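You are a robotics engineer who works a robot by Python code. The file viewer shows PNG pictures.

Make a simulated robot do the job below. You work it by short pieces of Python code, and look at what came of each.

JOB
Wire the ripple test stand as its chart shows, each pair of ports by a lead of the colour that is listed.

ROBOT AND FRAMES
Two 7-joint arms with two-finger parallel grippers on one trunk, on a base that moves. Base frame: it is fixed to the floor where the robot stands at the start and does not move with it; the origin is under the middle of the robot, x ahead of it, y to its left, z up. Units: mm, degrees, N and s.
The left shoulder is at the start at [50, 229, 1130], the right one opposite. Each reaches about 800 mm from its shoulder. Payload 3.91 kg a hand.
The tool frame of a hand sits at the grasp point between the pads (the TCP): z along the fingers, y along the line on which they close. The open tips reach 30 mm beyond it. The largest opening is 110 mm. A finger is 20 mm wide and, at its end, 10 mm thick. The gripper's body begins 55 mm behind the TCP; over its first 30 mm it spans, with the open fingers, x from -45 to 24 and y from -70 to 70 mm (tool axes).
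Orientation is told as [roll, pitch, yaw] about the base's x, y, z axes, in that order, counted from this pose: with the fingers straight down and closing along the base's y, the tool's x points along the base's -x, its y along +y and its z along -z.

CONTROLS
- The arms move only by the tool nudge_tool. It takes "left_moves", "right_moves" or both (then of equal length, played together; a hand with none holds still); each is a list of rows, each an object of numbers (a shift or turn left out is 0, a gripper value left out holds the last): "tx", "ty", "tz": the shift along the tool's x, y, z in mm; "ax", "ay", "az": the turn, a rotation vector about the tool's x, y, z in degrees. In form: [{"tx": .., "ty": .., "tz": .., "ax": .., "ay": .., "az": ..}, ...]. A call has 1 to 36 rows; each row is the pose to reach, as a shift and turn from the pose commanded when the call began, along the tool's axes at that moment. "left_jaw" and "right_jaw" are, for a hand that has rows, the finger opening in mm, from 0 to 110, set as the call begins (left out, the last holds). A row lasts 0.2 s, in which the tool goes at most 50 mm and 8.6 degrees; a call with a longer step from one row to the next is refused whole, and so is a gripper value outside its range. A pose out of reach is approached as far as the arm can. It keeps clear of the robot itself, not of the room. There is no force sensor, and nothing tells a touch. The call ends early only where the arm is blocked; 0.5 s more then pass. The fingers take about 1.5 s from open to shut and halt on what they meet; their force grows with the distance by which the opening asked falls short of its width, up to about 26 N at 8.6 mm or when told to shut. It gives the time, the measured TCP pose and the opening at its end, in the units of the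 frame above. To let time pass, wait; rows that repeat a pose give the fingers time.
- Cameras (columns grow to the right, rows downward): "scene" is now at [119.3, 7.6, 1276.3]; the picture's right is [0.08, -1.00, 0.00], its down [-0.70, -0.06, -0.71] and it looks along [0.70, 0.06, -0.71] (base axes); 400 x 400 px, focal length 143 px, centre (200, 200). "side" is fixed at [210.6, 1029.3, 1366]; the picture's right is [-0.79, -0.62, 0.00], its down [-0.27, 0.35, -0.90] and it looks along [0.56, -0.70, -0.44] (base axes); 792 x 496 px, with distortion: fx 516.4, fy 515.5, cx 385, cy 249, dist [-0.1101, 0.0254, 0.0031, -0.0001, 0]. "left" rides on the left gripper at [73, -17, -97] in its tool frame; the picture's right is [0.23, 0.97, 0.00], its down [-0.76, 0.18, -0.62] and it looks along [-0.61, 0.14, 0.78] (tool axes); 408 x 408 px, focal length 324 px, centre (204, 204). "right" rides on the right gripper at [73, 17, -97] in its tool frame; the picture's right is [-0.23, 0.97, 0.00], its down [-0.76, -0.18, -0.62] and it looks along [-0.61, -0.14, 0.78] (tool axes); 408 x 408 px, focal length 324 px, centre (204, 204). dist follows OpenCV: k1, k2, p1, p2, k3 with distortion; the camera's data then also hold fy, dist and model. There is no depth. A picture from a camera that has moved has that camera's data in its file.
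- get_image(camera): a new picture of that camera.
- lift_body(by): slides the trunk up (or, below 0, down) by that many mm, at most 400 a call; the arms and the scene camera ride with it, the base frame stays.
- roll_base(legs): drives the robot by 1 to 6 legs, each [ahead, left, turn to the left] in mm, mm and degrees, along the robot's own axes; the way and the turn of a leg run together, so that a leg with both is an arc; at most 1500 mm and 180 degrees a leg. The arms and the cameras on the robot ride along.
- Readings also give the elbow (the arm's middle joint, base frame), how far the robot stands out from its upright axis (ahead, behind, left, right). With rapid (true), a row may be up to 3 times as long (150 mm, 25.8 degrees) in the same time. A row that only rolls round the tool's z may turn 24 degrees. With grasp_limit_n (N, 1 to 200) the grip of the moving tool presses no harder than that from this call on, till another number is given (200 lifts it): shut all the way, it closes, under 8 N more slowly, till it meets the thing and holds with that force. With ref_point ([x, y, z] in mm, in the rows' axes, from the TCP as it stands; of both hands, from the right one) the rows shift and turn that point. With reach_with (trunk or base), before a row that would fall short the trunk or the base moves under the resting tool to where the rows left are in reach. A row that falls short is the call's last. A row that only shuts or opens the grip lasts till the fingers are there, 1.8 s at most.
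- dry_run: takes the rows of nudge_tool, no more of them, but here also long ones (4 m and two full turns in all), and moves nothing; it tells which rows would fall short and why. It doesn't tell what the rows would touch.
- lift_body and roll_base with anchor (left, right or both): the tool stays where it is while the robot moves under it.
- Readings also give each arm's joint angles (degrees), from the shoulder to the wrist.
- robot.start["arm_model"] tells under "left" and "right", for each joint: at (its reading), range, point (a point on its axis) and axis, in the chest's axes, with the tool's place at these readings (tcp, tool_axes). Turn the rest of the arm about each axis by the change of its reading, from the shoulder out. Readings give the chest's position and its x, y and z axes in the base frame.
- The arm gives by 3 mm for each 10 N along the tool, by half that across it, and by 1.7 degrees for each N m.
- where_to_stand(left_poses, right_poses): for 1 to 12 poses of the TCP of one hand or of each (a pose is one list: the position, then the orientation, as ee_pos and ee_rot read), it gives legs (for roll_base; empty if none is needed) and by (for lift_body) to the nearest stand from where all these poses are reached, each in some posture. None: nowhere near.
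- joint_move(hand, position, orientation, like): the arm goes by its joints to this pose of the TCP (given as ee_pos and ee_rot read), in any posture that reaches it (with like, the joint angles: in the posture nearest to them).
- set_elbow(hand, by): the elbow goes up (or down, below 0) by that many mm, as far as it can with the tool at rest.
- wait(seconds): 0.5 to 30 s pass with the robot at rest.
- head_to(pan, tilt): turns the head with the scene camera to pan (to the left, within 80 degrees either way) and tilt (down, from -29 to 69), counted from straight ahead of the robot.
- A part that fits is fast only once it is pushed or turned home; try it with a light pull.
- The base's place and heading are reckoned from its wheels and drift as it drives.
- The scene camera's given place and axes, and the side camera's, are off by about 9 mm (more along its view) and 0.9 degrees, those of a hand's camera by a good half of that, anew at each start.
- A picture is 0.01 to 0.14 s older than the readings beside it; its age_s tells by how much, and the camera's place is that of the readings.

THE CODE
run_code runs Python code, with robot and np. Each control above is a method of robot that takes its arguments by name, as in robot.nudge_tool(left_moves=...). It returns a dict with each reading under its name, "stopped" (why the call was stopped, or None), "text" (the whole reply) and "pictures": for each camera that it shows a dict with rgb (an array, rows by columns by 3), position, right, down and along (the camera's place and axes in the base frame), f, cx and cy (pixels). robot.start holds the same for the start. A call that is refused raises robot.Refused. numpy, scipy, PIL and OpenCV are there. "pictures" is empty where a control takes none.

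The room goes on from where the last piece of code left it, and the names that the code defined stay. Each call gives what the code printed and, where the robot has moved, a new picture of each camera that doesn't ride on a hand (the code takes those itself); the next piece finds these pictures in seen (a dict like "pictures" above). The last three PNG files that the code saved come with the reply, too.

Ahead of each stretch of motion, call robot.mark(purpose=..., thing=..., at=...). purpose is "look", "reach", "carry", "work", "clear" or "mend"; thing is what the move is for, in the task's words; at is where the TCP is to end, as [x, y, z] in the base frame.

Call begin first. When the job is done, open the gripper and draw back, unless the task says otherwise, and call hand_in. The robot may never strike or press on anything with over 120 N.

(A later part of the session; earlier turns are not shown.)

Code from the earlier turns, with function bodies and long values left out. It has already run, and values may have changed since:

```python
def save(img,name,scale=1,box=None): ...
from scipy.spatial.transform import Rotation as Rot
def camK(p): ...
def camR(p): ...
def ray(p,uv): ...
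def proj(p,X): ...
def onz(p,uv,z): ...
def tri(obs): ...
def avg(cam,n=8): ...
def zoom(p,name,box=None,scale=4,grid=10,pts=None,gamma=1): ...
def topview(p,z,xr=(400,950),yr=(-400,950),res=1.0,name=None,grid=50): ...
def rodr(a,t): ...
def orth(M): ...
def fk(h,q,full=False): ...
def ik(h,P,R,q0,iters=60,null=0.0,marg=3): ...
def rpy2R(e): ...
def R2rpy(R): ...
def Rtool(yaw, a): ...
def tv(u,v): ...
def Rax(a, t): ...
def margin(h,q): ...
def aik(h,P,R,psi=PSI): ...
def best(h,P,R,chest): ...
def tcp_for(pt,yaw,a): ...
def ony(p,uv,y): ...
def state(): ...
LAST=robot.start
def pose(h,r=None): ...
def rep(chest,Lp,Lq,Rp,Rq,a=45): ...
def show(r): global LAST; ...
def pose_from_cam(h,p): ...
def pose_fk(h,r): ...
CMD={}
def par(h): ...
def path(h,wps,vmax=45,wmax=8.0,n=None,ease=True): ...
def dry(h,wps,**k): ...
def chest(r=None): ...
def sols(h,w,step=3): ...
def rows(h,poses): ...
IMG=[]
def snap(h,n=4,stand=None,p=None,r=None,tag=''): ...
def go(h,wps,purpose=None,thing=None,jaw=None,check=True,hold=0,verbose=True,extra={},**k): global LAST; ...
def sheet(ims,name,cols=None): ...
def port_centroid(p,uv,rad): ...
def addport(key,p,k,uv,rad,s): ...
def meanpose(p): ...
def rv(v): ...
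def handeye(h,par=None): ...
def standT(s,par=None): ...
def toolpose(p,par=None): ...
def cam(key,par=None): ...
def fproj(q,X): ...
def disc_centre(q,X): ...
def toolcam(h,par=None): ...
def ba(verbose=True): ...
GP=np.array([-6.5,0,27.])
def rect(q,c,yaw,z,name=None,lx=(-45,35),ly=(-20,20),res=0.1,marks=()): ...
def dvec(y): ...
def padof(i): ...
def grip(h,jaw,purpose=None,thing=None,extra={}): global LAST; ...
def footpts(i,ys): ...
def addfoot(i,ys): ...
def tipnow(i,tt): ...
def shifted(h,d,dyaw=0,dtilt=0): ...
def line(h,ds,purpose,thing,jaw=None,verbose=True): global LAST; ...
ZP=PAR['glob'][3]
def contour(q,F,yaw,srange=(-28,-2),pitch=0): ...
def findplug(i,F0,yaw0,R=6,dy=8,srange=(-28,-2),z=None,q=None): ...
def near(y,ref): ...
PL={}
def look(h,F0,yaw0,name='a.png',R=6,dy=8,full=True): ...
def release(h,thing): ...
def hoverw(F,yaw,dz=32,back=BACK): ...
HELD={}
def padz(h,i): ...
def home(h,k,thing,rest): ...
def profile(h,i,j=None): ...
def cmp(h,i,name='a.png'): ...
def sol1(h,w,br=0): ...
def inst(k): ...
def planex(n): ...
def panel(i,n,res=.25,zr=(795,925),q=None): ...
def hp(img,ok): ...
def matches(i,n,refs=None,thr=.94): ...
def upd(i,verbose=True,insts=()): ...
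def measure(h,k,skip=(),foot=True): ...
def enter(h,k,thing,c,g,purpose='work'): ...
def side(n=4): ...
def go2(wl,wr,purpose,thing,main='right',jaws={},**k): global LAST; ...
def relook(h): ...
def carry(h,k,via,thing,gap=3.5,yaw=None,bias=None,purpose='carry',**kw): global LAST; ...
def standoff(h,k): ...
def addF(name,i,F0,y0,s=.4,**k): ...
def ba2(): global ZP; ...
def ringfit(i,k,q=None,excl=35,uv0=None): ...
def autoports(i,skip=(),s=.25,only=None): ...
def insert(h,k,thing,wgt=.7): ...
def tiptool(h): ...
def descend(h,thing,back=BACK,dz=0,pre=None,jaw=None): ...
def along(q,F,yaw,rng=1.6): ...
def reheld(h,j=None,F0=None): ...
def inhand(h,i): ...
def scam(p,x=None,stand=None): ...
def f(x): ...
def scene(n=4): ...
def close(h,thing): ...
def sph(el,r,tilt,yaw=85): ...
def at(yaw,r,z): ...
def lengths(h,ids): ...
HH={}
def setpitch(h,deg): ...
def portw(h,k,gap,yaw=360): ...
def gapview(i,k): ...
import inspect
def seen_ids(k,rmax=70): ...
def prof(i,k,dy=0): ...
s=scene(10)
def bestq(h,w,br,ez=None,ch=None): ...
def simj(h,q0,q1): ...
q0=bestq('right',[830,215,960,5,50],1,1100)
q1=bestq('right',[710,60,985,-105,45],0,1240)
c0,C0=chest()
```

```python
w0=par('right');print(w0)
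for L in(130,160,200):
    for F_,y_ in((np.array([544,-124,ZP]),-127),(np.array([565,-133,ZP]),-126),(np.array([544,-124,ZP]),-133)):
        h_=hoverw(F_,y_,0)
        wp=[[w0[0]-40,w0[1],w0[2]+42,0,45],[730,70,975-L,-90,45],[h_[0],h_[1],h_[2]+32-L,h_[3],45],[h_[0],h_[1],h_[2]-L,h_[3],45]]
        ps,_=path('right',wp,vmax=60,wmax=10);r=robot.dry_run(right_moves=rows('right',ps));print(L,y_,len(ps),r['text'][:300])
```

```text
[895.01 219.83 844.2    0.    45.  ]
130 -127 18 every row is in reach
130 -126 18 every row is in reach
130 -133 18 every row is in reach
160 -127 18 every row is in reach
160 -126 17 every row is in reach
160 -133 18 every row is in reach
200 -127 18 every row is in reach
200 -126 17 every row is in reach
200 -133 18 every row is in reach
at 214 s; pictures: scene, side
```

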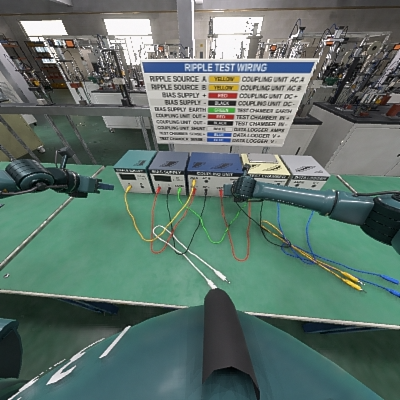

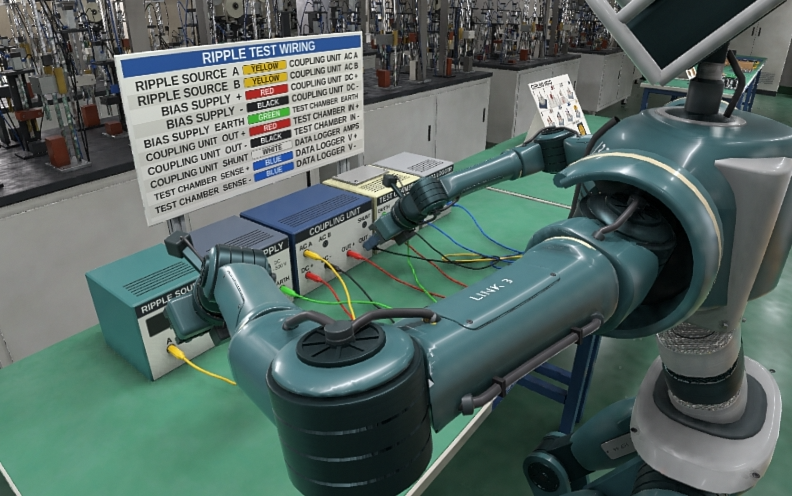

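```python
release('right','black lead')
w0=par('right')
go('right',[[w0[0]-25,w0[1],w0[2]+28,0,45]],'clear','black lead',verbose=False)
def lift(by,purpose,thing,h='right'):
    global LAST
    c0=np.array(LAST['chest position']);P0={a:pose(a)[0] for a in CMD}
    robot.mark(purpose=purpose,thing=thing,at=[round(float(x),1) for x in CMD[h][0]+[0,0,by]])
    r=robot.lift_body(by=by);LAST=r;d=np.array(r['chest position'])-c0
    print('chest',r['chest position'],'d',d,r['stopped'],r['chest axes'])
    for a in CMD:
        print(a,'moved',pose(a)[0]-P0[a]);CMD[a]=(CMD[a][0]+[0,0,d[2]],CMD[a][1]);print('err',pose(a)[0]-CMD[a][0])
    print(r['text'][:400])
lift(140,'reach','yellow lead')
```

```text
grip right t 215.1 w 32.0 err [-2.11  0.07  0.52] None
chest [263.7, 326.9, 1281.0] d [  0.1  -0.1 134.3] None [[1.0, -0.0063, -0.0002], [0.0063, 1.0, -0.0001], [0.0002, 0.0001, 1.0]]
left moved [  2.4  -0.4 135.2]
err [-0.62  0.38  0.71]
right moved [  2.3  -0.6 135.2]
err [-0.91  0.57  1.12]
t: 218.4
left_ee_pos: [775.1, 722.9, 1093.7]
left_ee_rot: [0.1, 45.1, 169.9]
left_width: 32.0
left_joint angles: [105.0, 83.6, -116.1, 110.1, -112.2, 36.8, 28.1]
left_elbow: [369.5, 863.8, 1287.4]
right_ee_pos: [854.6, 220.4, 1031.3]
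right_ee_rot: [0.0, 44.8, 179.9]
right_width: 32.0
right_joint angles: [77.9, 30.1, -94.8, 95.2, -146.3, 66.4, 79.9]
right_elbow: [585.2, -42.7, 1221.3]
right hand ou
at 218 s; pictures: scene, side
```

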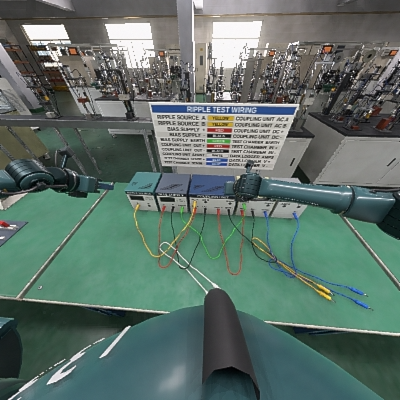

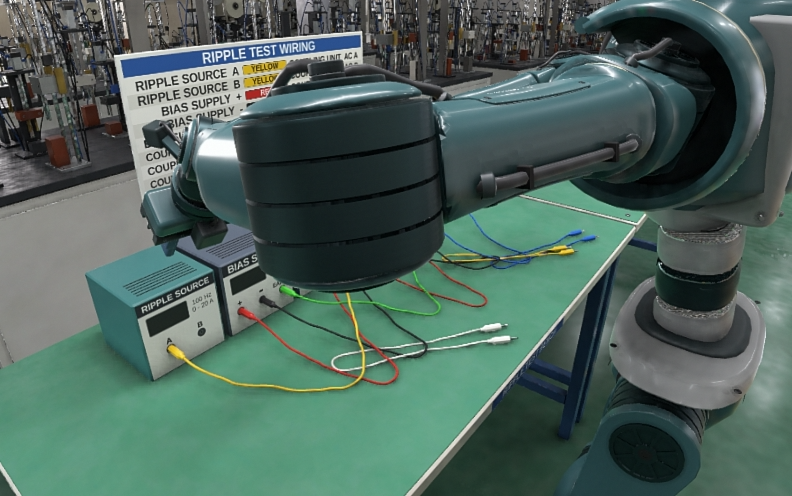

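```python
go('right',[[715,85,935,-88,45]],'reach','yellow lead',jaw=28)
p=snap('right',n=6);i=p['id'];q=cam(i);print(i)
zoom(p,'a.png',(0,0,408,300),3,grid=0,gamma=.8)
topview(q,803,xr=(560,800),yr=(-140,130),res=.25,name='b.png')
sd=side(8);zoom(sd,'c.png',(410,200,620,300),6,grid=0)
```

```text
right n=13 t=221.4 stopped=None pad=[713.38  85.66 936.99] err=[-1.69  0.61  2.01] rot=[ 0.1  -0.07  0.17] w=28.4 q=[75.3, 25.5, -104.8, 90.4, -121.6, 111.2, 156.8] el=[589.9, -19.2, 1206.1] chestz=1283.9
108
at 221 s; pictures: scene, side, a.png, b.png, c.png
```

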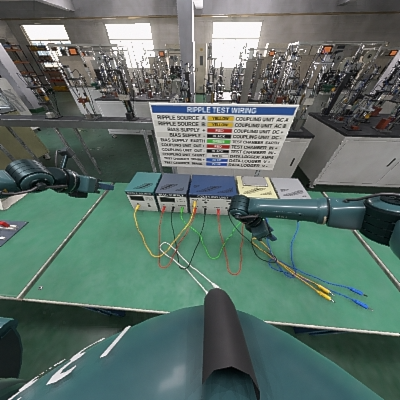

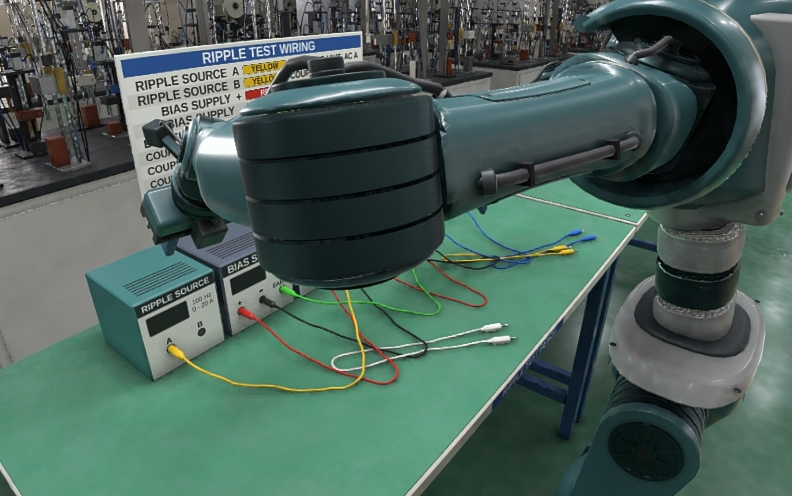

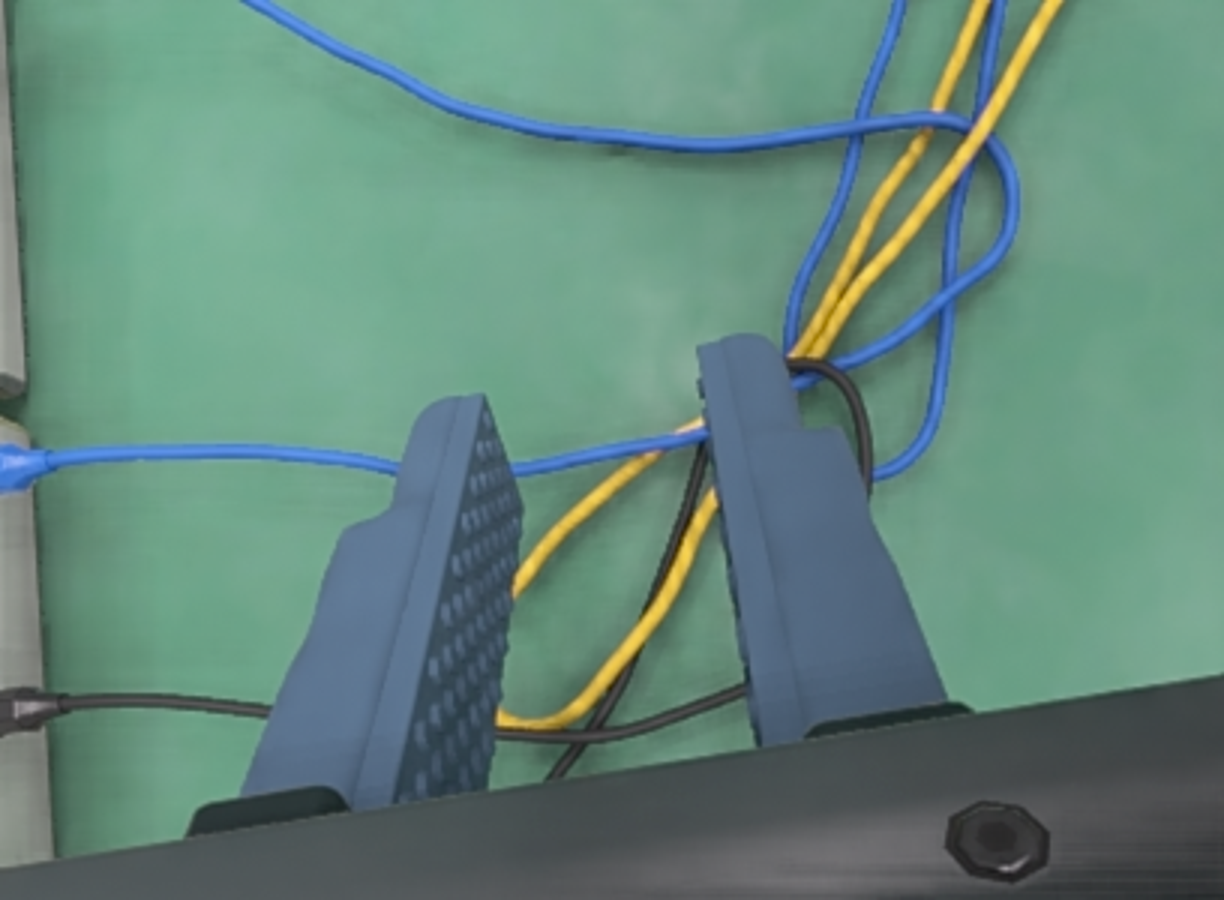

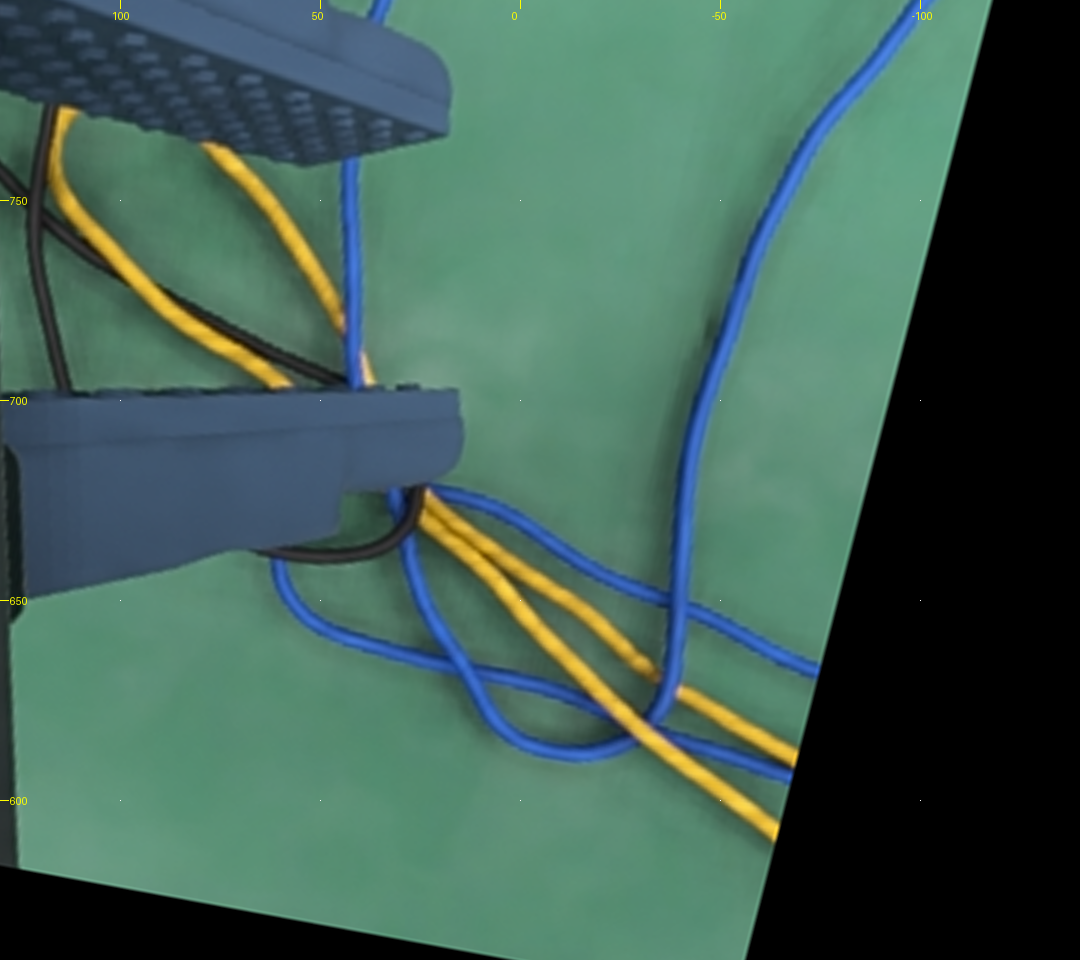

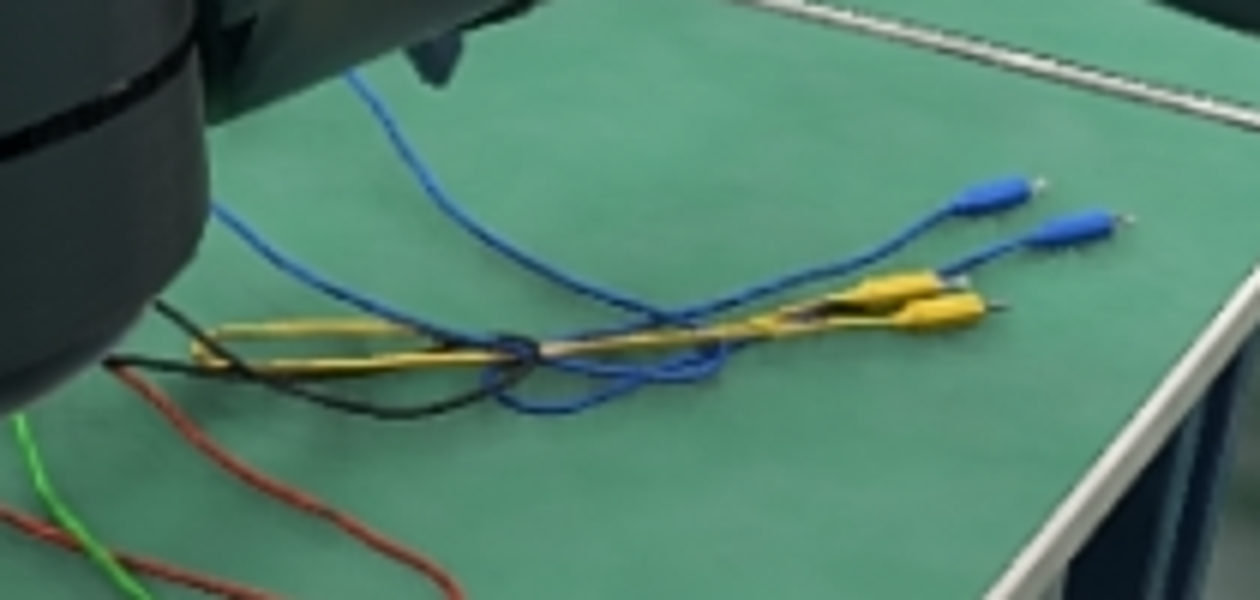

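```python
s=scene(8)
F1,y1,sc=findplug(None,np.array([544,-124,ZP]),-125,R=6,dy=8,q=s);print(F1,y1,sc)
h_=hoverw(np.array([545,-124,ZP]),-124,dz=36)
go('right',[[620,-35,885,-110,45],h_],'reach','yellow lead',jaw=26)
F,y=look('right',np.array([545,-124,ZP]),-124,R=8,dy=12)
```

```text
[ 544.46 -124.1   805.2 ] -127.17453658067852 98.1454127798419
right n=8 t=223.5 stopped=None pad=[ 554.3  -107.72  841.91] err=[-1.89 -0.3   0.71] rot=[0.04 0.06 0.13] w=26.1 q=[53.4, 57.1, -95.8, 95.7, -123.2, 101.7, 172.5] el=[458.4, -155.2, 1172.7] chestz=1283.4
plug img 109 F [ 546.38 -122.72  805.2 ] yaw -123.5 score 113 moved [1.38 1.28]
at 223 s; pictures: scene, side, a.png
```

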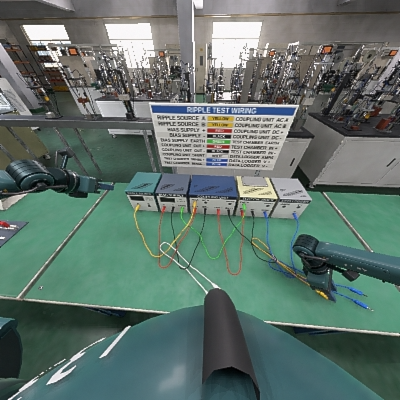

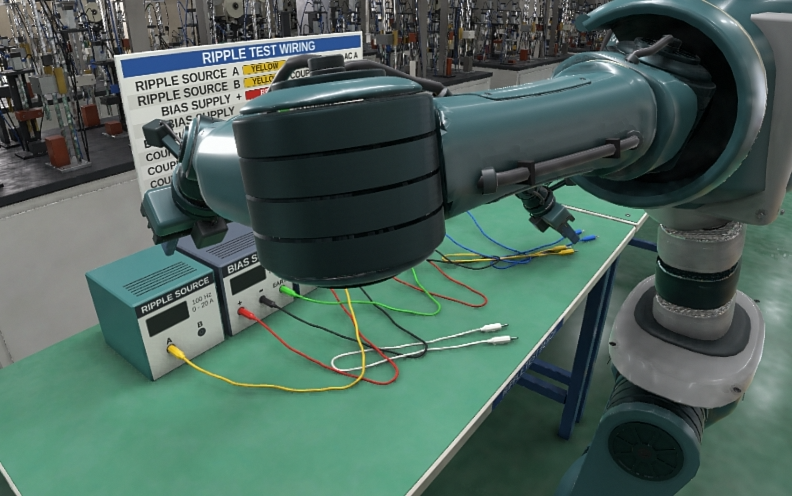

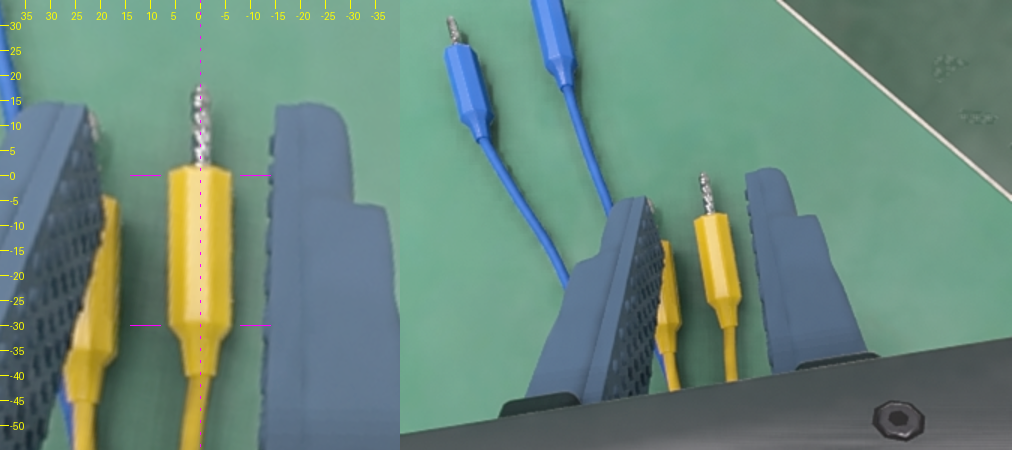

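```python
descend('right','yellow lead',pre=[(-31,-4.8,14),(-32,-4.8,2),(-27,-2.5,0),(-17,0,0)],jaw=23)
print(LAST['right_joint angles'],pose('right')[0]-CMD['right'][0])
zoom(IMG[-1],'a.png',(90,30,330,250),4,grid=0,gamma=.8)
```

```text
down img 110 plug rel pad [19.34 -1.12 -1.77] dyaw 0.4 score 107 shift [0.77 0.79 0.  ]
Traceback (most recent call last):
  File "code117", line 1, in <module>
    descend('right','yellow lead',pre=[(-31,-4.8,14),(-32,-4.8,2),(-27,-2.5,0),(-17,0,0)],jaw=23)
    ~~~~~~~^^^^^^^^^^^^^^^^^^^^^^^^^^^^^^^^^^^^^^^^^^^^^^^^^^^^^^^^^^^^^^^^^^^^^^^^^^^^^^^^^^^^^^
  File "code64", line 13, in descend
    zoom(p,'a.png',(110,50,330,250),4,grid=20,gamma=.7);raise RuntimeError('check the plug')
                                                        ^^^^^^^^^^^^^^^^^^^^^^^^^^^^^^^^^^^^
RuntimeError: check the plug
at 226 s; pictures: scene, side, a.png
```

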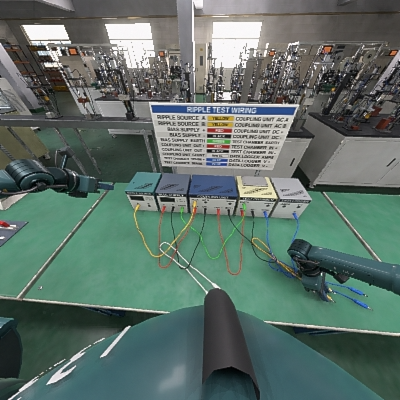

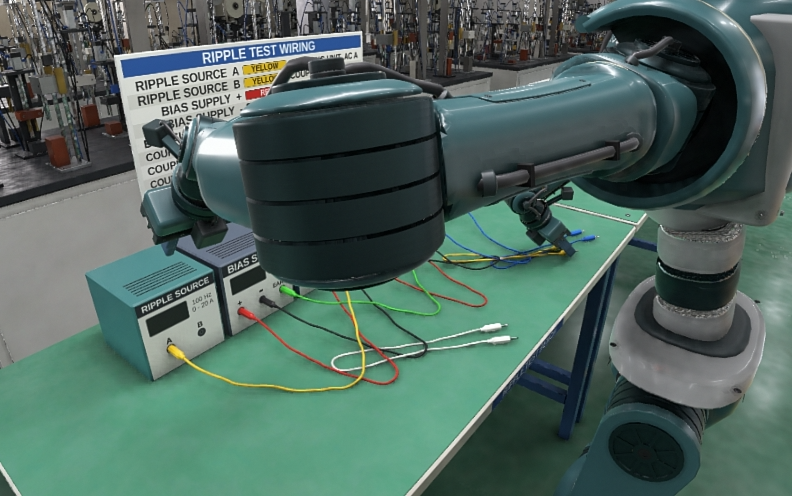

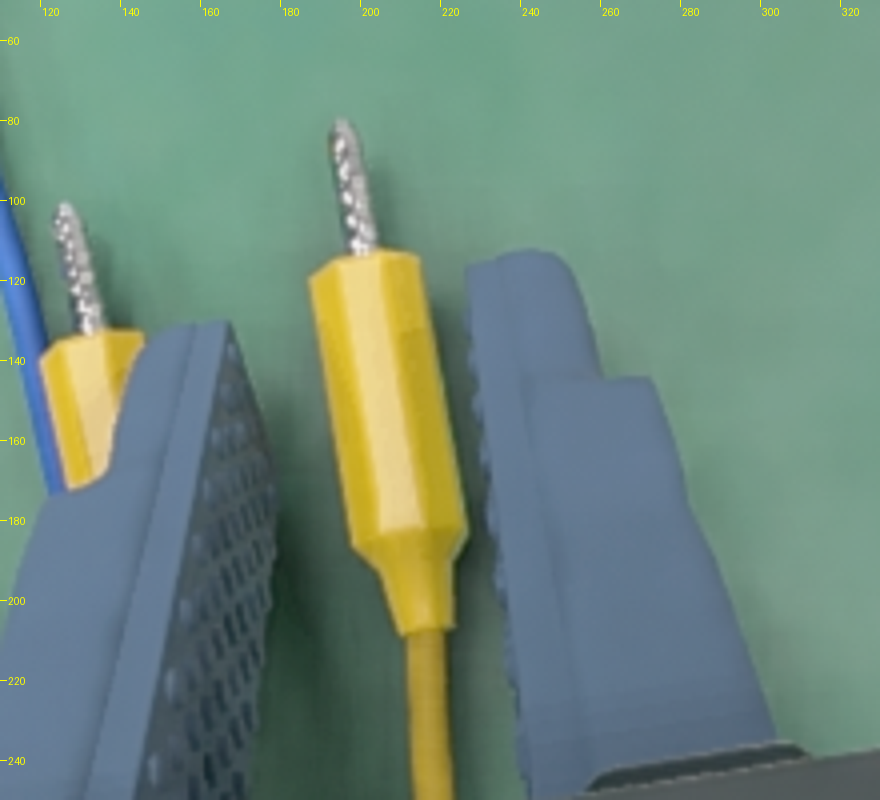

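```python
P,R=pose('right');print(par('right'),'err',P-CMD['right'][0],np.degrees(Rot.from_matrix(R@CMD['right'][1].T).as_rotvec()),LAST['right_joint angles'],LAST['chest position'],LAST['right_elbow'])
for k,(P,R) in IMG[110]['poses'].items(): print(k,P+R@GP)
for k,(P,R) in IMG[109]['poses'].items(): print(k,P+R@GP)
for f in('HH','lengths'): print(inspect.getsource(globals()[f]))
sheet([rect(cam(103),IMG and HELD['right']['F'],HELD['right']['ty'],ZP,None,lx=(-50,25),ly=(-25,35),res=.1,marks=(0,-30)),rect(cam(110),PL['right']['F'],PL['right']['yaw'],ZP,None,lx=(-50,25),ly=(-25,35),res=.1,marks=(0,-30))],'a.png')
```

```text
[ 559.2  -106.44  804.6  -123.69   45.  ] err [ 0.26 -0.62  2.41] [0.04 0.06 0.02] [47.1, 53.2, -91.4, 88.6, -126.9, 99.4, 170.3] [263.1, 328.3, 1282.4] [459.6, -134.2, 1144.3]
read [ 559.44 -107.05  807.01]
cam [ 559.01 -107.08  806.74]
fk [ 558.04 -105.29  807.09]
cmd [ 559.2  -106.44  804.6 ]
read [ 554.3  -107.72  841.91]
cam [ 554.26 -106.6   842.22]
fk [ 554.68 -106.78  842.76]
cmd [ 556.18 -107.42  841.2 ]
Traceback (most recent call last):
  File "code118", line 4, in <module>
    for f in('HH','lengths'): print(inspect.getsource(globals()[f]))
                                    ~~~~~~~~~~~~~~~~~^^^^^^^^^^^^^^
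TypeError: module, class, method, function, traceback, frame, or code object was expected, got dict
at 226 s; pictures: none, as the robot has not moved
```

```python
line('right',[[0,0,-1.8]],'reach','yellow lead');relook('right')
print(HH.keys())
sheet([rect(cam(103),HELD['right']['F'],HELD['right']['ty'],ZP,None,lx=(-50,25),ly=(-25,35),res=.1,marks=(0,-30)),rect(cam(len(IMG)-1),PL['right']['F'],PL['right']['yaw'],ZP,None,lx=(-50,25),ly=(-25,35),res=.1,marks=(0,-30))],'a.png')
```

```text
right line t=226.0 stopped=None pad=[ 557.66 -107.74  805.24] err=[-1.44 -1.32  2.41] rot=[-0.    0.17 -0.15] w=23.2
down img 111 plug rel pad [18.69 -0.39 -0.06] dyaw 0.2 score 108 shift [-0.77 -0.2   0.  ]
dict_keys([96, 59, 66, 88])
at 226 s; pictures: scene, side, a.png
```

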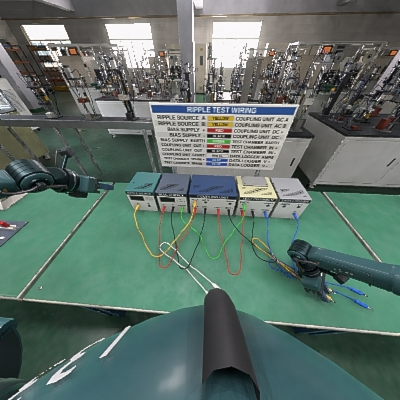

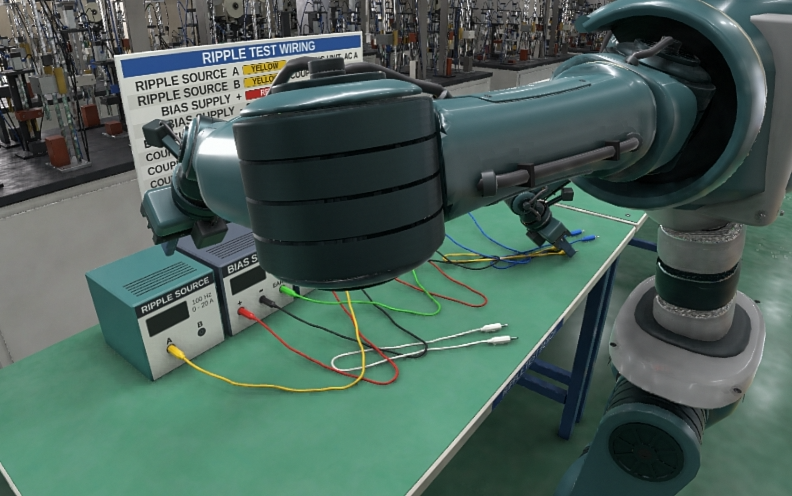

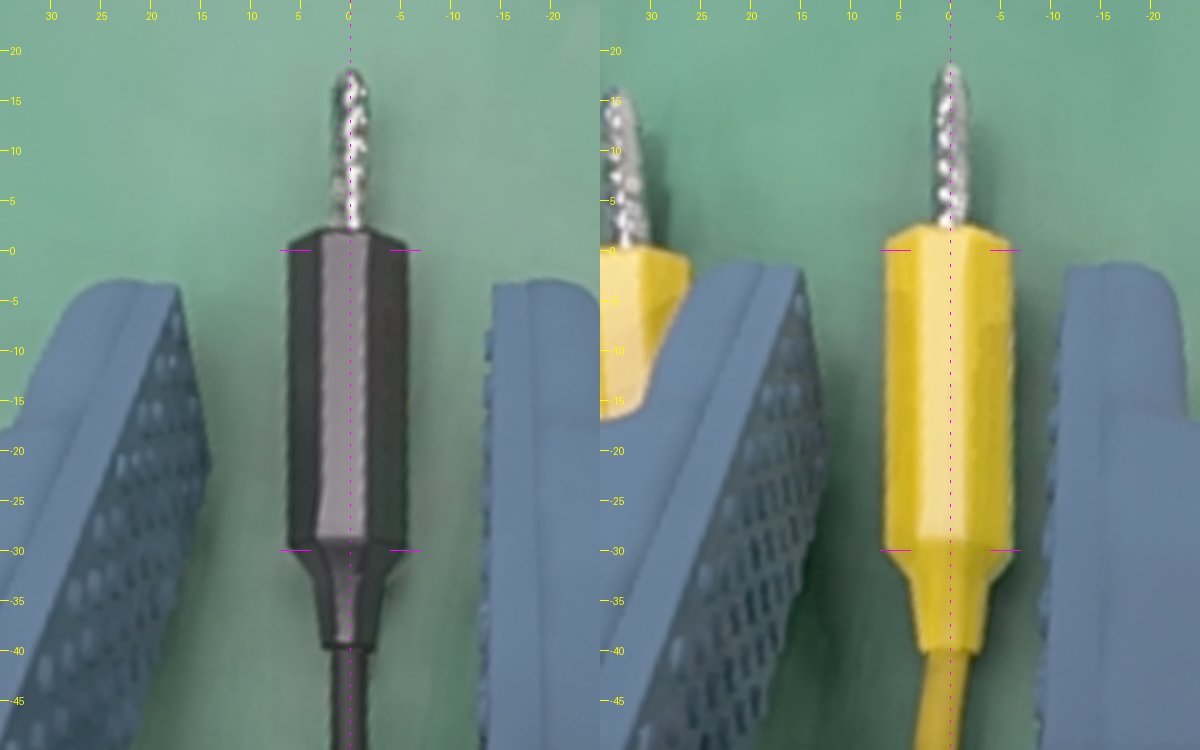

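```python
close('right','yellow lead');HH[HELD['right']['i']]=dict(HELD['right'])
lengths('right',[59,66,88,HELD['right']['i']])
for w in([545,-135,900,-105,50],[530,-150,1050,-60,68],[560,-90,1220,0,88],[610,-20,1420,50,105],[560,100,1400,85,100]): print(w,sol1('right',w))
```

```text
grip right t 226.8 w 11.0 err [-1.44 -1.32  2.41] None
held img 112 [18.11 -0.12  1.41]
[545, -135, 900, -105, 50] m17 [-4, -4, 18, 113, -54, -98, -106] ez972[972,1262] | m17 [-4, -4, 18, 113, 126, 98, 74] ez972[972,1228]
[530, -150, 1050, -60, 68] m-5 [164, 84, 143, 149, -4, -109, -45] ez1300 | m-5 [-63, 76, 18, 149, 165, 106, 115] ez1234
[560, -90, 1220, 0, 88] m-6 [174, 32, 102, 150, -80, -88, -2] ez1535 | m-6 [-71, 23, 73, 150, -81, 14, -26] ez1187
[610, -20, 1420, 50, 105] m23 [-10, 57, 59, 121, 138, -54, 148] ez1129[1082,1191] | m23 [-42, 64, 77, 121, -19, 45, -52] ez1191[1082,1221]
[560, 100, 1400, 85, 100] m19 [21, 50, 29, 123, 145, -70, 152] ez1108[1079,1149] | m21 [-6, 70, 39, 123, -11, 60, -53] ez1189[1079,1251]
at 227 s; pictures: scene, side, a.png
```

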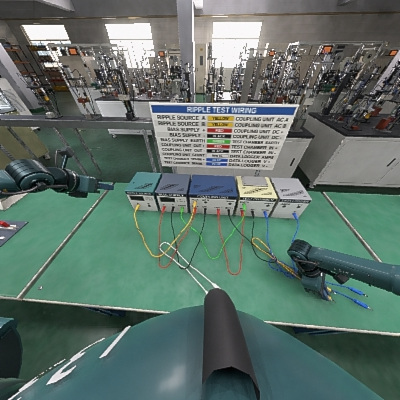

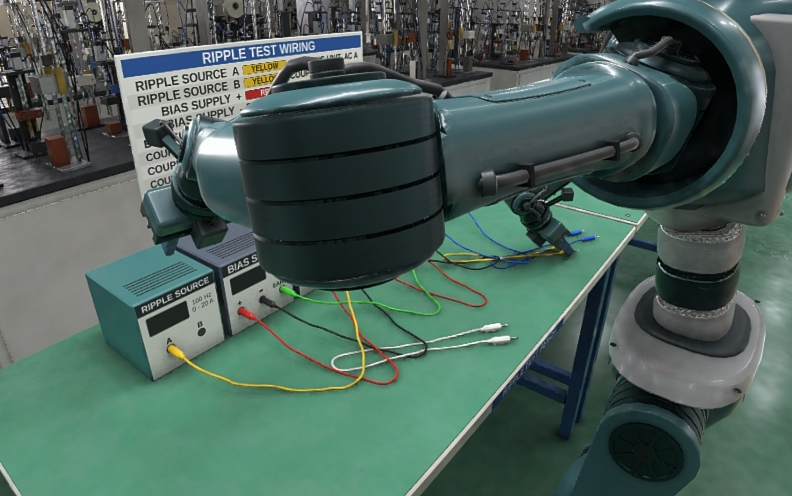

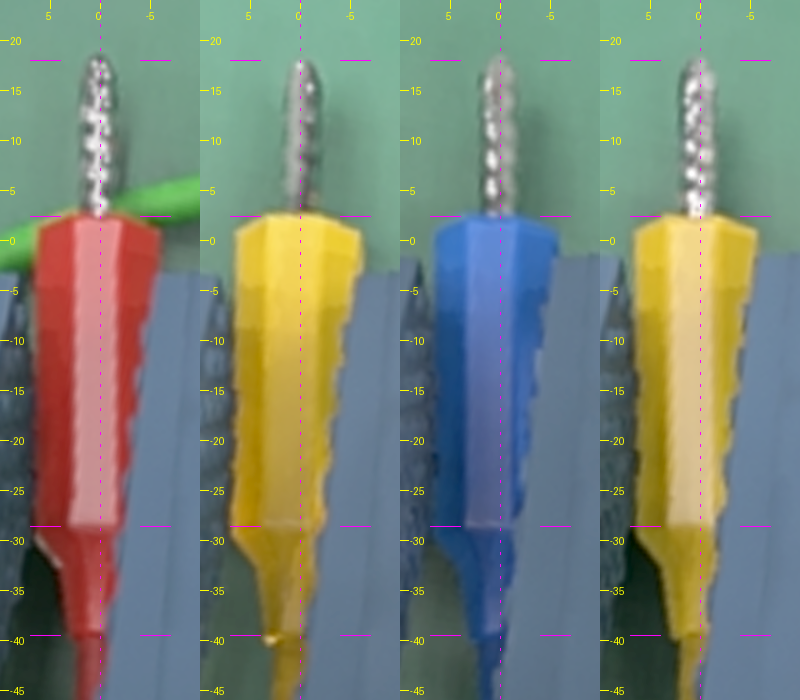

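```python
def solc(h,w,br=None):
    c,C=chest();R=Rtool(w[3],w[4]);P=np.array(w[:3])-R@GP
    q,E=aik(h,C.T@(P-c),C.T@R)
    if q is None: return 'out'
    Ez=(E[0]@C.T+c)[:,2];o=[]
    for b in range(2):
        ok=(Ez>960)&(q[b][:,1]>-10)&(q[b][:,2]<20)
        m=np.where(ok,margin(h,q[b]),-99);i=m.argmax()
        o.append(f"m{m[i]:.0f} {q[b,i].round().astype(int).tolist()} ez{Ez[i]:.0f}")
    return ' | '.join(o)
W1=[[550,-135,860,-116,47],[560,-230,1010,-80,58],[640,-230,1200,-30,82]]
W2=[[670,-110,1360,15,100],[640,90,1440,55,108]]
for w in W1+W2: print(w,solc('right',w))
dry('right',W1,vmax=40);dry('right',W1+W2,vmax=45)
```

```text
[550, -135, 860, -116, 47] m21 [76, 58, -126, 101, 61, -92, -7] ez1228 | m13 [1, -3, 20, 101, 129, 102, 85] ez973
[560, -230, 1010, -80, 58] m16 [-18, 30, 19, 128, -21, -98, -113] ez1026 | m5 [-18, 30, 19, 128, 159, 98, 67] ez1026
[640, -230, 1200, -30, 82] m-99 [160, 28, 128, 136, -28, -73, 5] ez1528 | m-99 [160, 28, 128, 136, 152, 73, -175] ez1528
[670, -110, 1360, 15, 100] m-99 [170, 17, 122, 127, -72, -90, 32] ez1568 | m-99 [170, 17, 122, 127, 108, 90, -148] ez1568
[640, 90, 1440, 55, 108] m-99 [174, 5, 140, 130, -82, -107, 44] ez1587 | m-99 [174, 5, 140, 130, 98, 107, -136] ez1587
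15 rows: right hand would fall short: row 10, 11, 12, 13, 14, 15 (row 10: joint 5, 7 at its end (1 is at the shoulder); short by 3.0 mm and 1.0 degrees; another posture of the arm reaches the last pose; with reach_with the robot looks for a place from which the rows are in reach)
26 rows: right hand would fall short: row 10, 11, 12, 13, 14, 15, 16, 17, 18, 19, 20, 21, 22, 23, 24, 25, 26 (row 10: joint 2, 5, 7 at its end (1 is at the shoulder); short by 9.0 mm and 3.0 degrees; another posture of the arm reaches the last pose; with reach_with the robot looks for a place from which the rows are in reach)
at 227 s; pictures: scene, side
```

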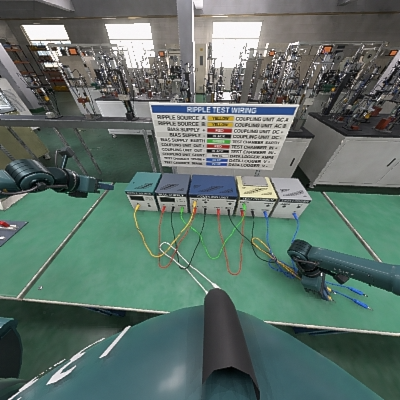

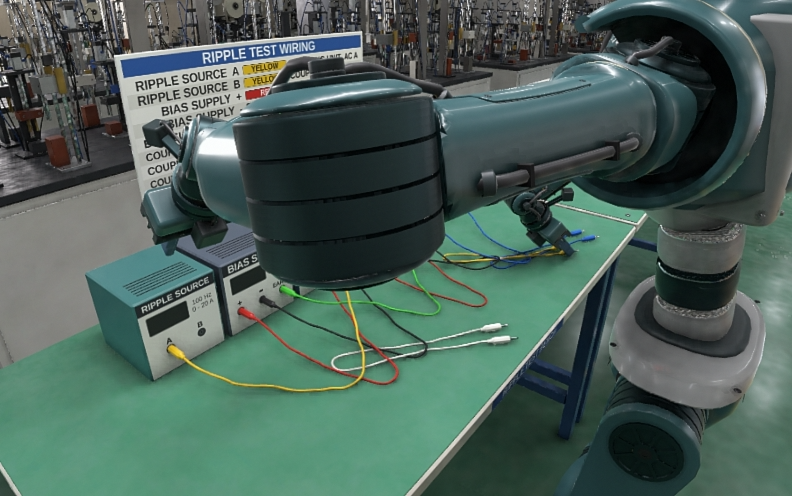

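```python
W1=[[552,-132,860,-112,45],[575,-185,1000,-50,42],[630,-175,1150,20,52]]
W2=[[650,-90,1300,58,82],[630,60,1440,78,105]]
dry('right',W1,vmax=40);dry('right',W1+W2,vmax=45)
W1b=[[552,-132,860,-112,45],[575,-185,1000,-50,42],[630,-175,1130,15,50],[650,-140,1230,48,68]]
dry('right',W1b,vmax=40)
for w in W1+W2+W1b[-1:]: print(w,sol1('right',w))
```

```text
20 rows: every row is in reach
31 rows: every row is in reach
24 rows: every row is in reach
[552, -132, 860, -112, 45] m22 [72, 61, -120, 104, 56, -93, -10] ez1221[972,1252] | m17 [1, -6, 22, 104, 128, 97, 80] ez974[972,1210]
[575, -185, 1000, -50, 42] m10 [-42, 49, 33, 134, 20, -82, -114] ez1127[978,1451] | m8 [94, -15, 122, 134, 156, 61, -95] ez1296[1111,1371]
[630, -175, 1150, 20, 52] m31 [138, 18, 113, 113, -90, -83, 36] ez1492[1047,1529] | m31 [-33, 54, 64, 113, -86, 76, -27] ez1136[1047,1529]
[650, -90, 1300, 58, 82] m30 [-1, 62, 45, 96, 133, -85, 133] ez1148[1098,1523] | m38 [-23, 69, 54, 96, -35, 77, -57] ez1192[1098,1523]
[630, 60, 1440, 78, 105] m21 [32, 52, 20, 110, 143, -67, 149] ez1137[1110,1174] | m34 [-22, 86, 45, 110, 7, 57, -71] ez1268[1110,1268]
[650, -140, 1230, 48, 68] m35 [-29, 66, 59, 96, 128, -80, 126] ez1182[1093,1512] | m35 [-29, 66, 59, 96, -52, 80, -54] ez1182[1093,1512]
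at 227 s; pictures: scene, side
```

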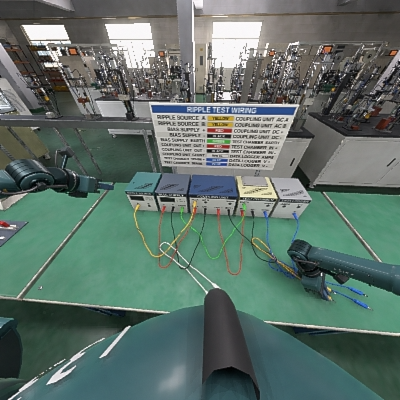

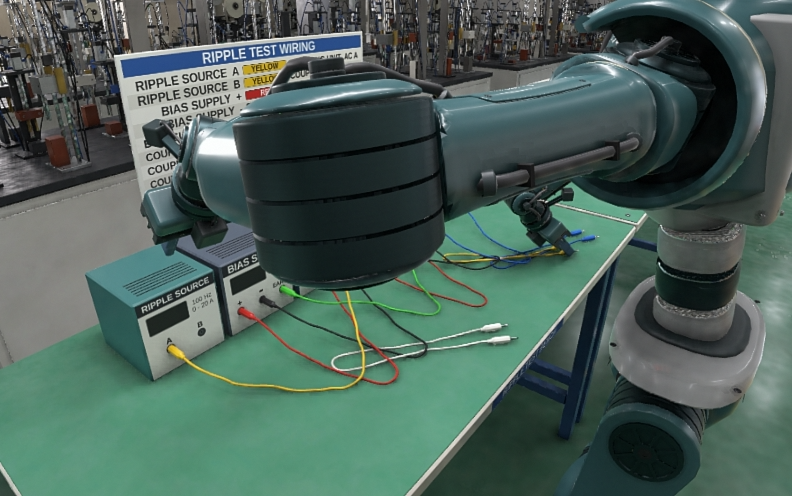

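```python
go('right',W1,'carry','yellow lead',vmax=38)
def chk(h='right',box=(400,90,640,320)):
    sd=side(6);zoom(sd,'a.png',box,5,grid=0)
    s=scene(8);zoom(s,'b.png',(215,150,400,330),6,grid=0)
    p=snap(h);print(p['id'],'in-hand',inhand(h,p['id']),'w',p['w']);zoom(p,'c.png',None,2,grid=0,gamma=.8)
chk()
```

```text
right n=20 t=231.3 stopped=None pad=[ 628.39 -174.13 1151.14] err=[-1.47  0.91  1.26] rot=[-0.2   0.35  0.12] w=11.0 q=[2.7, 140.7, -57.5, 113.8, -129.6, -39.1, 53.3] el=[308.4, -113.8, 1514.1] chestz=1286.7
113 in-hand [-0.39  0.  ] w 11.0
at 232 s; pictures: scene, side, a.png, b.png, c.png
```

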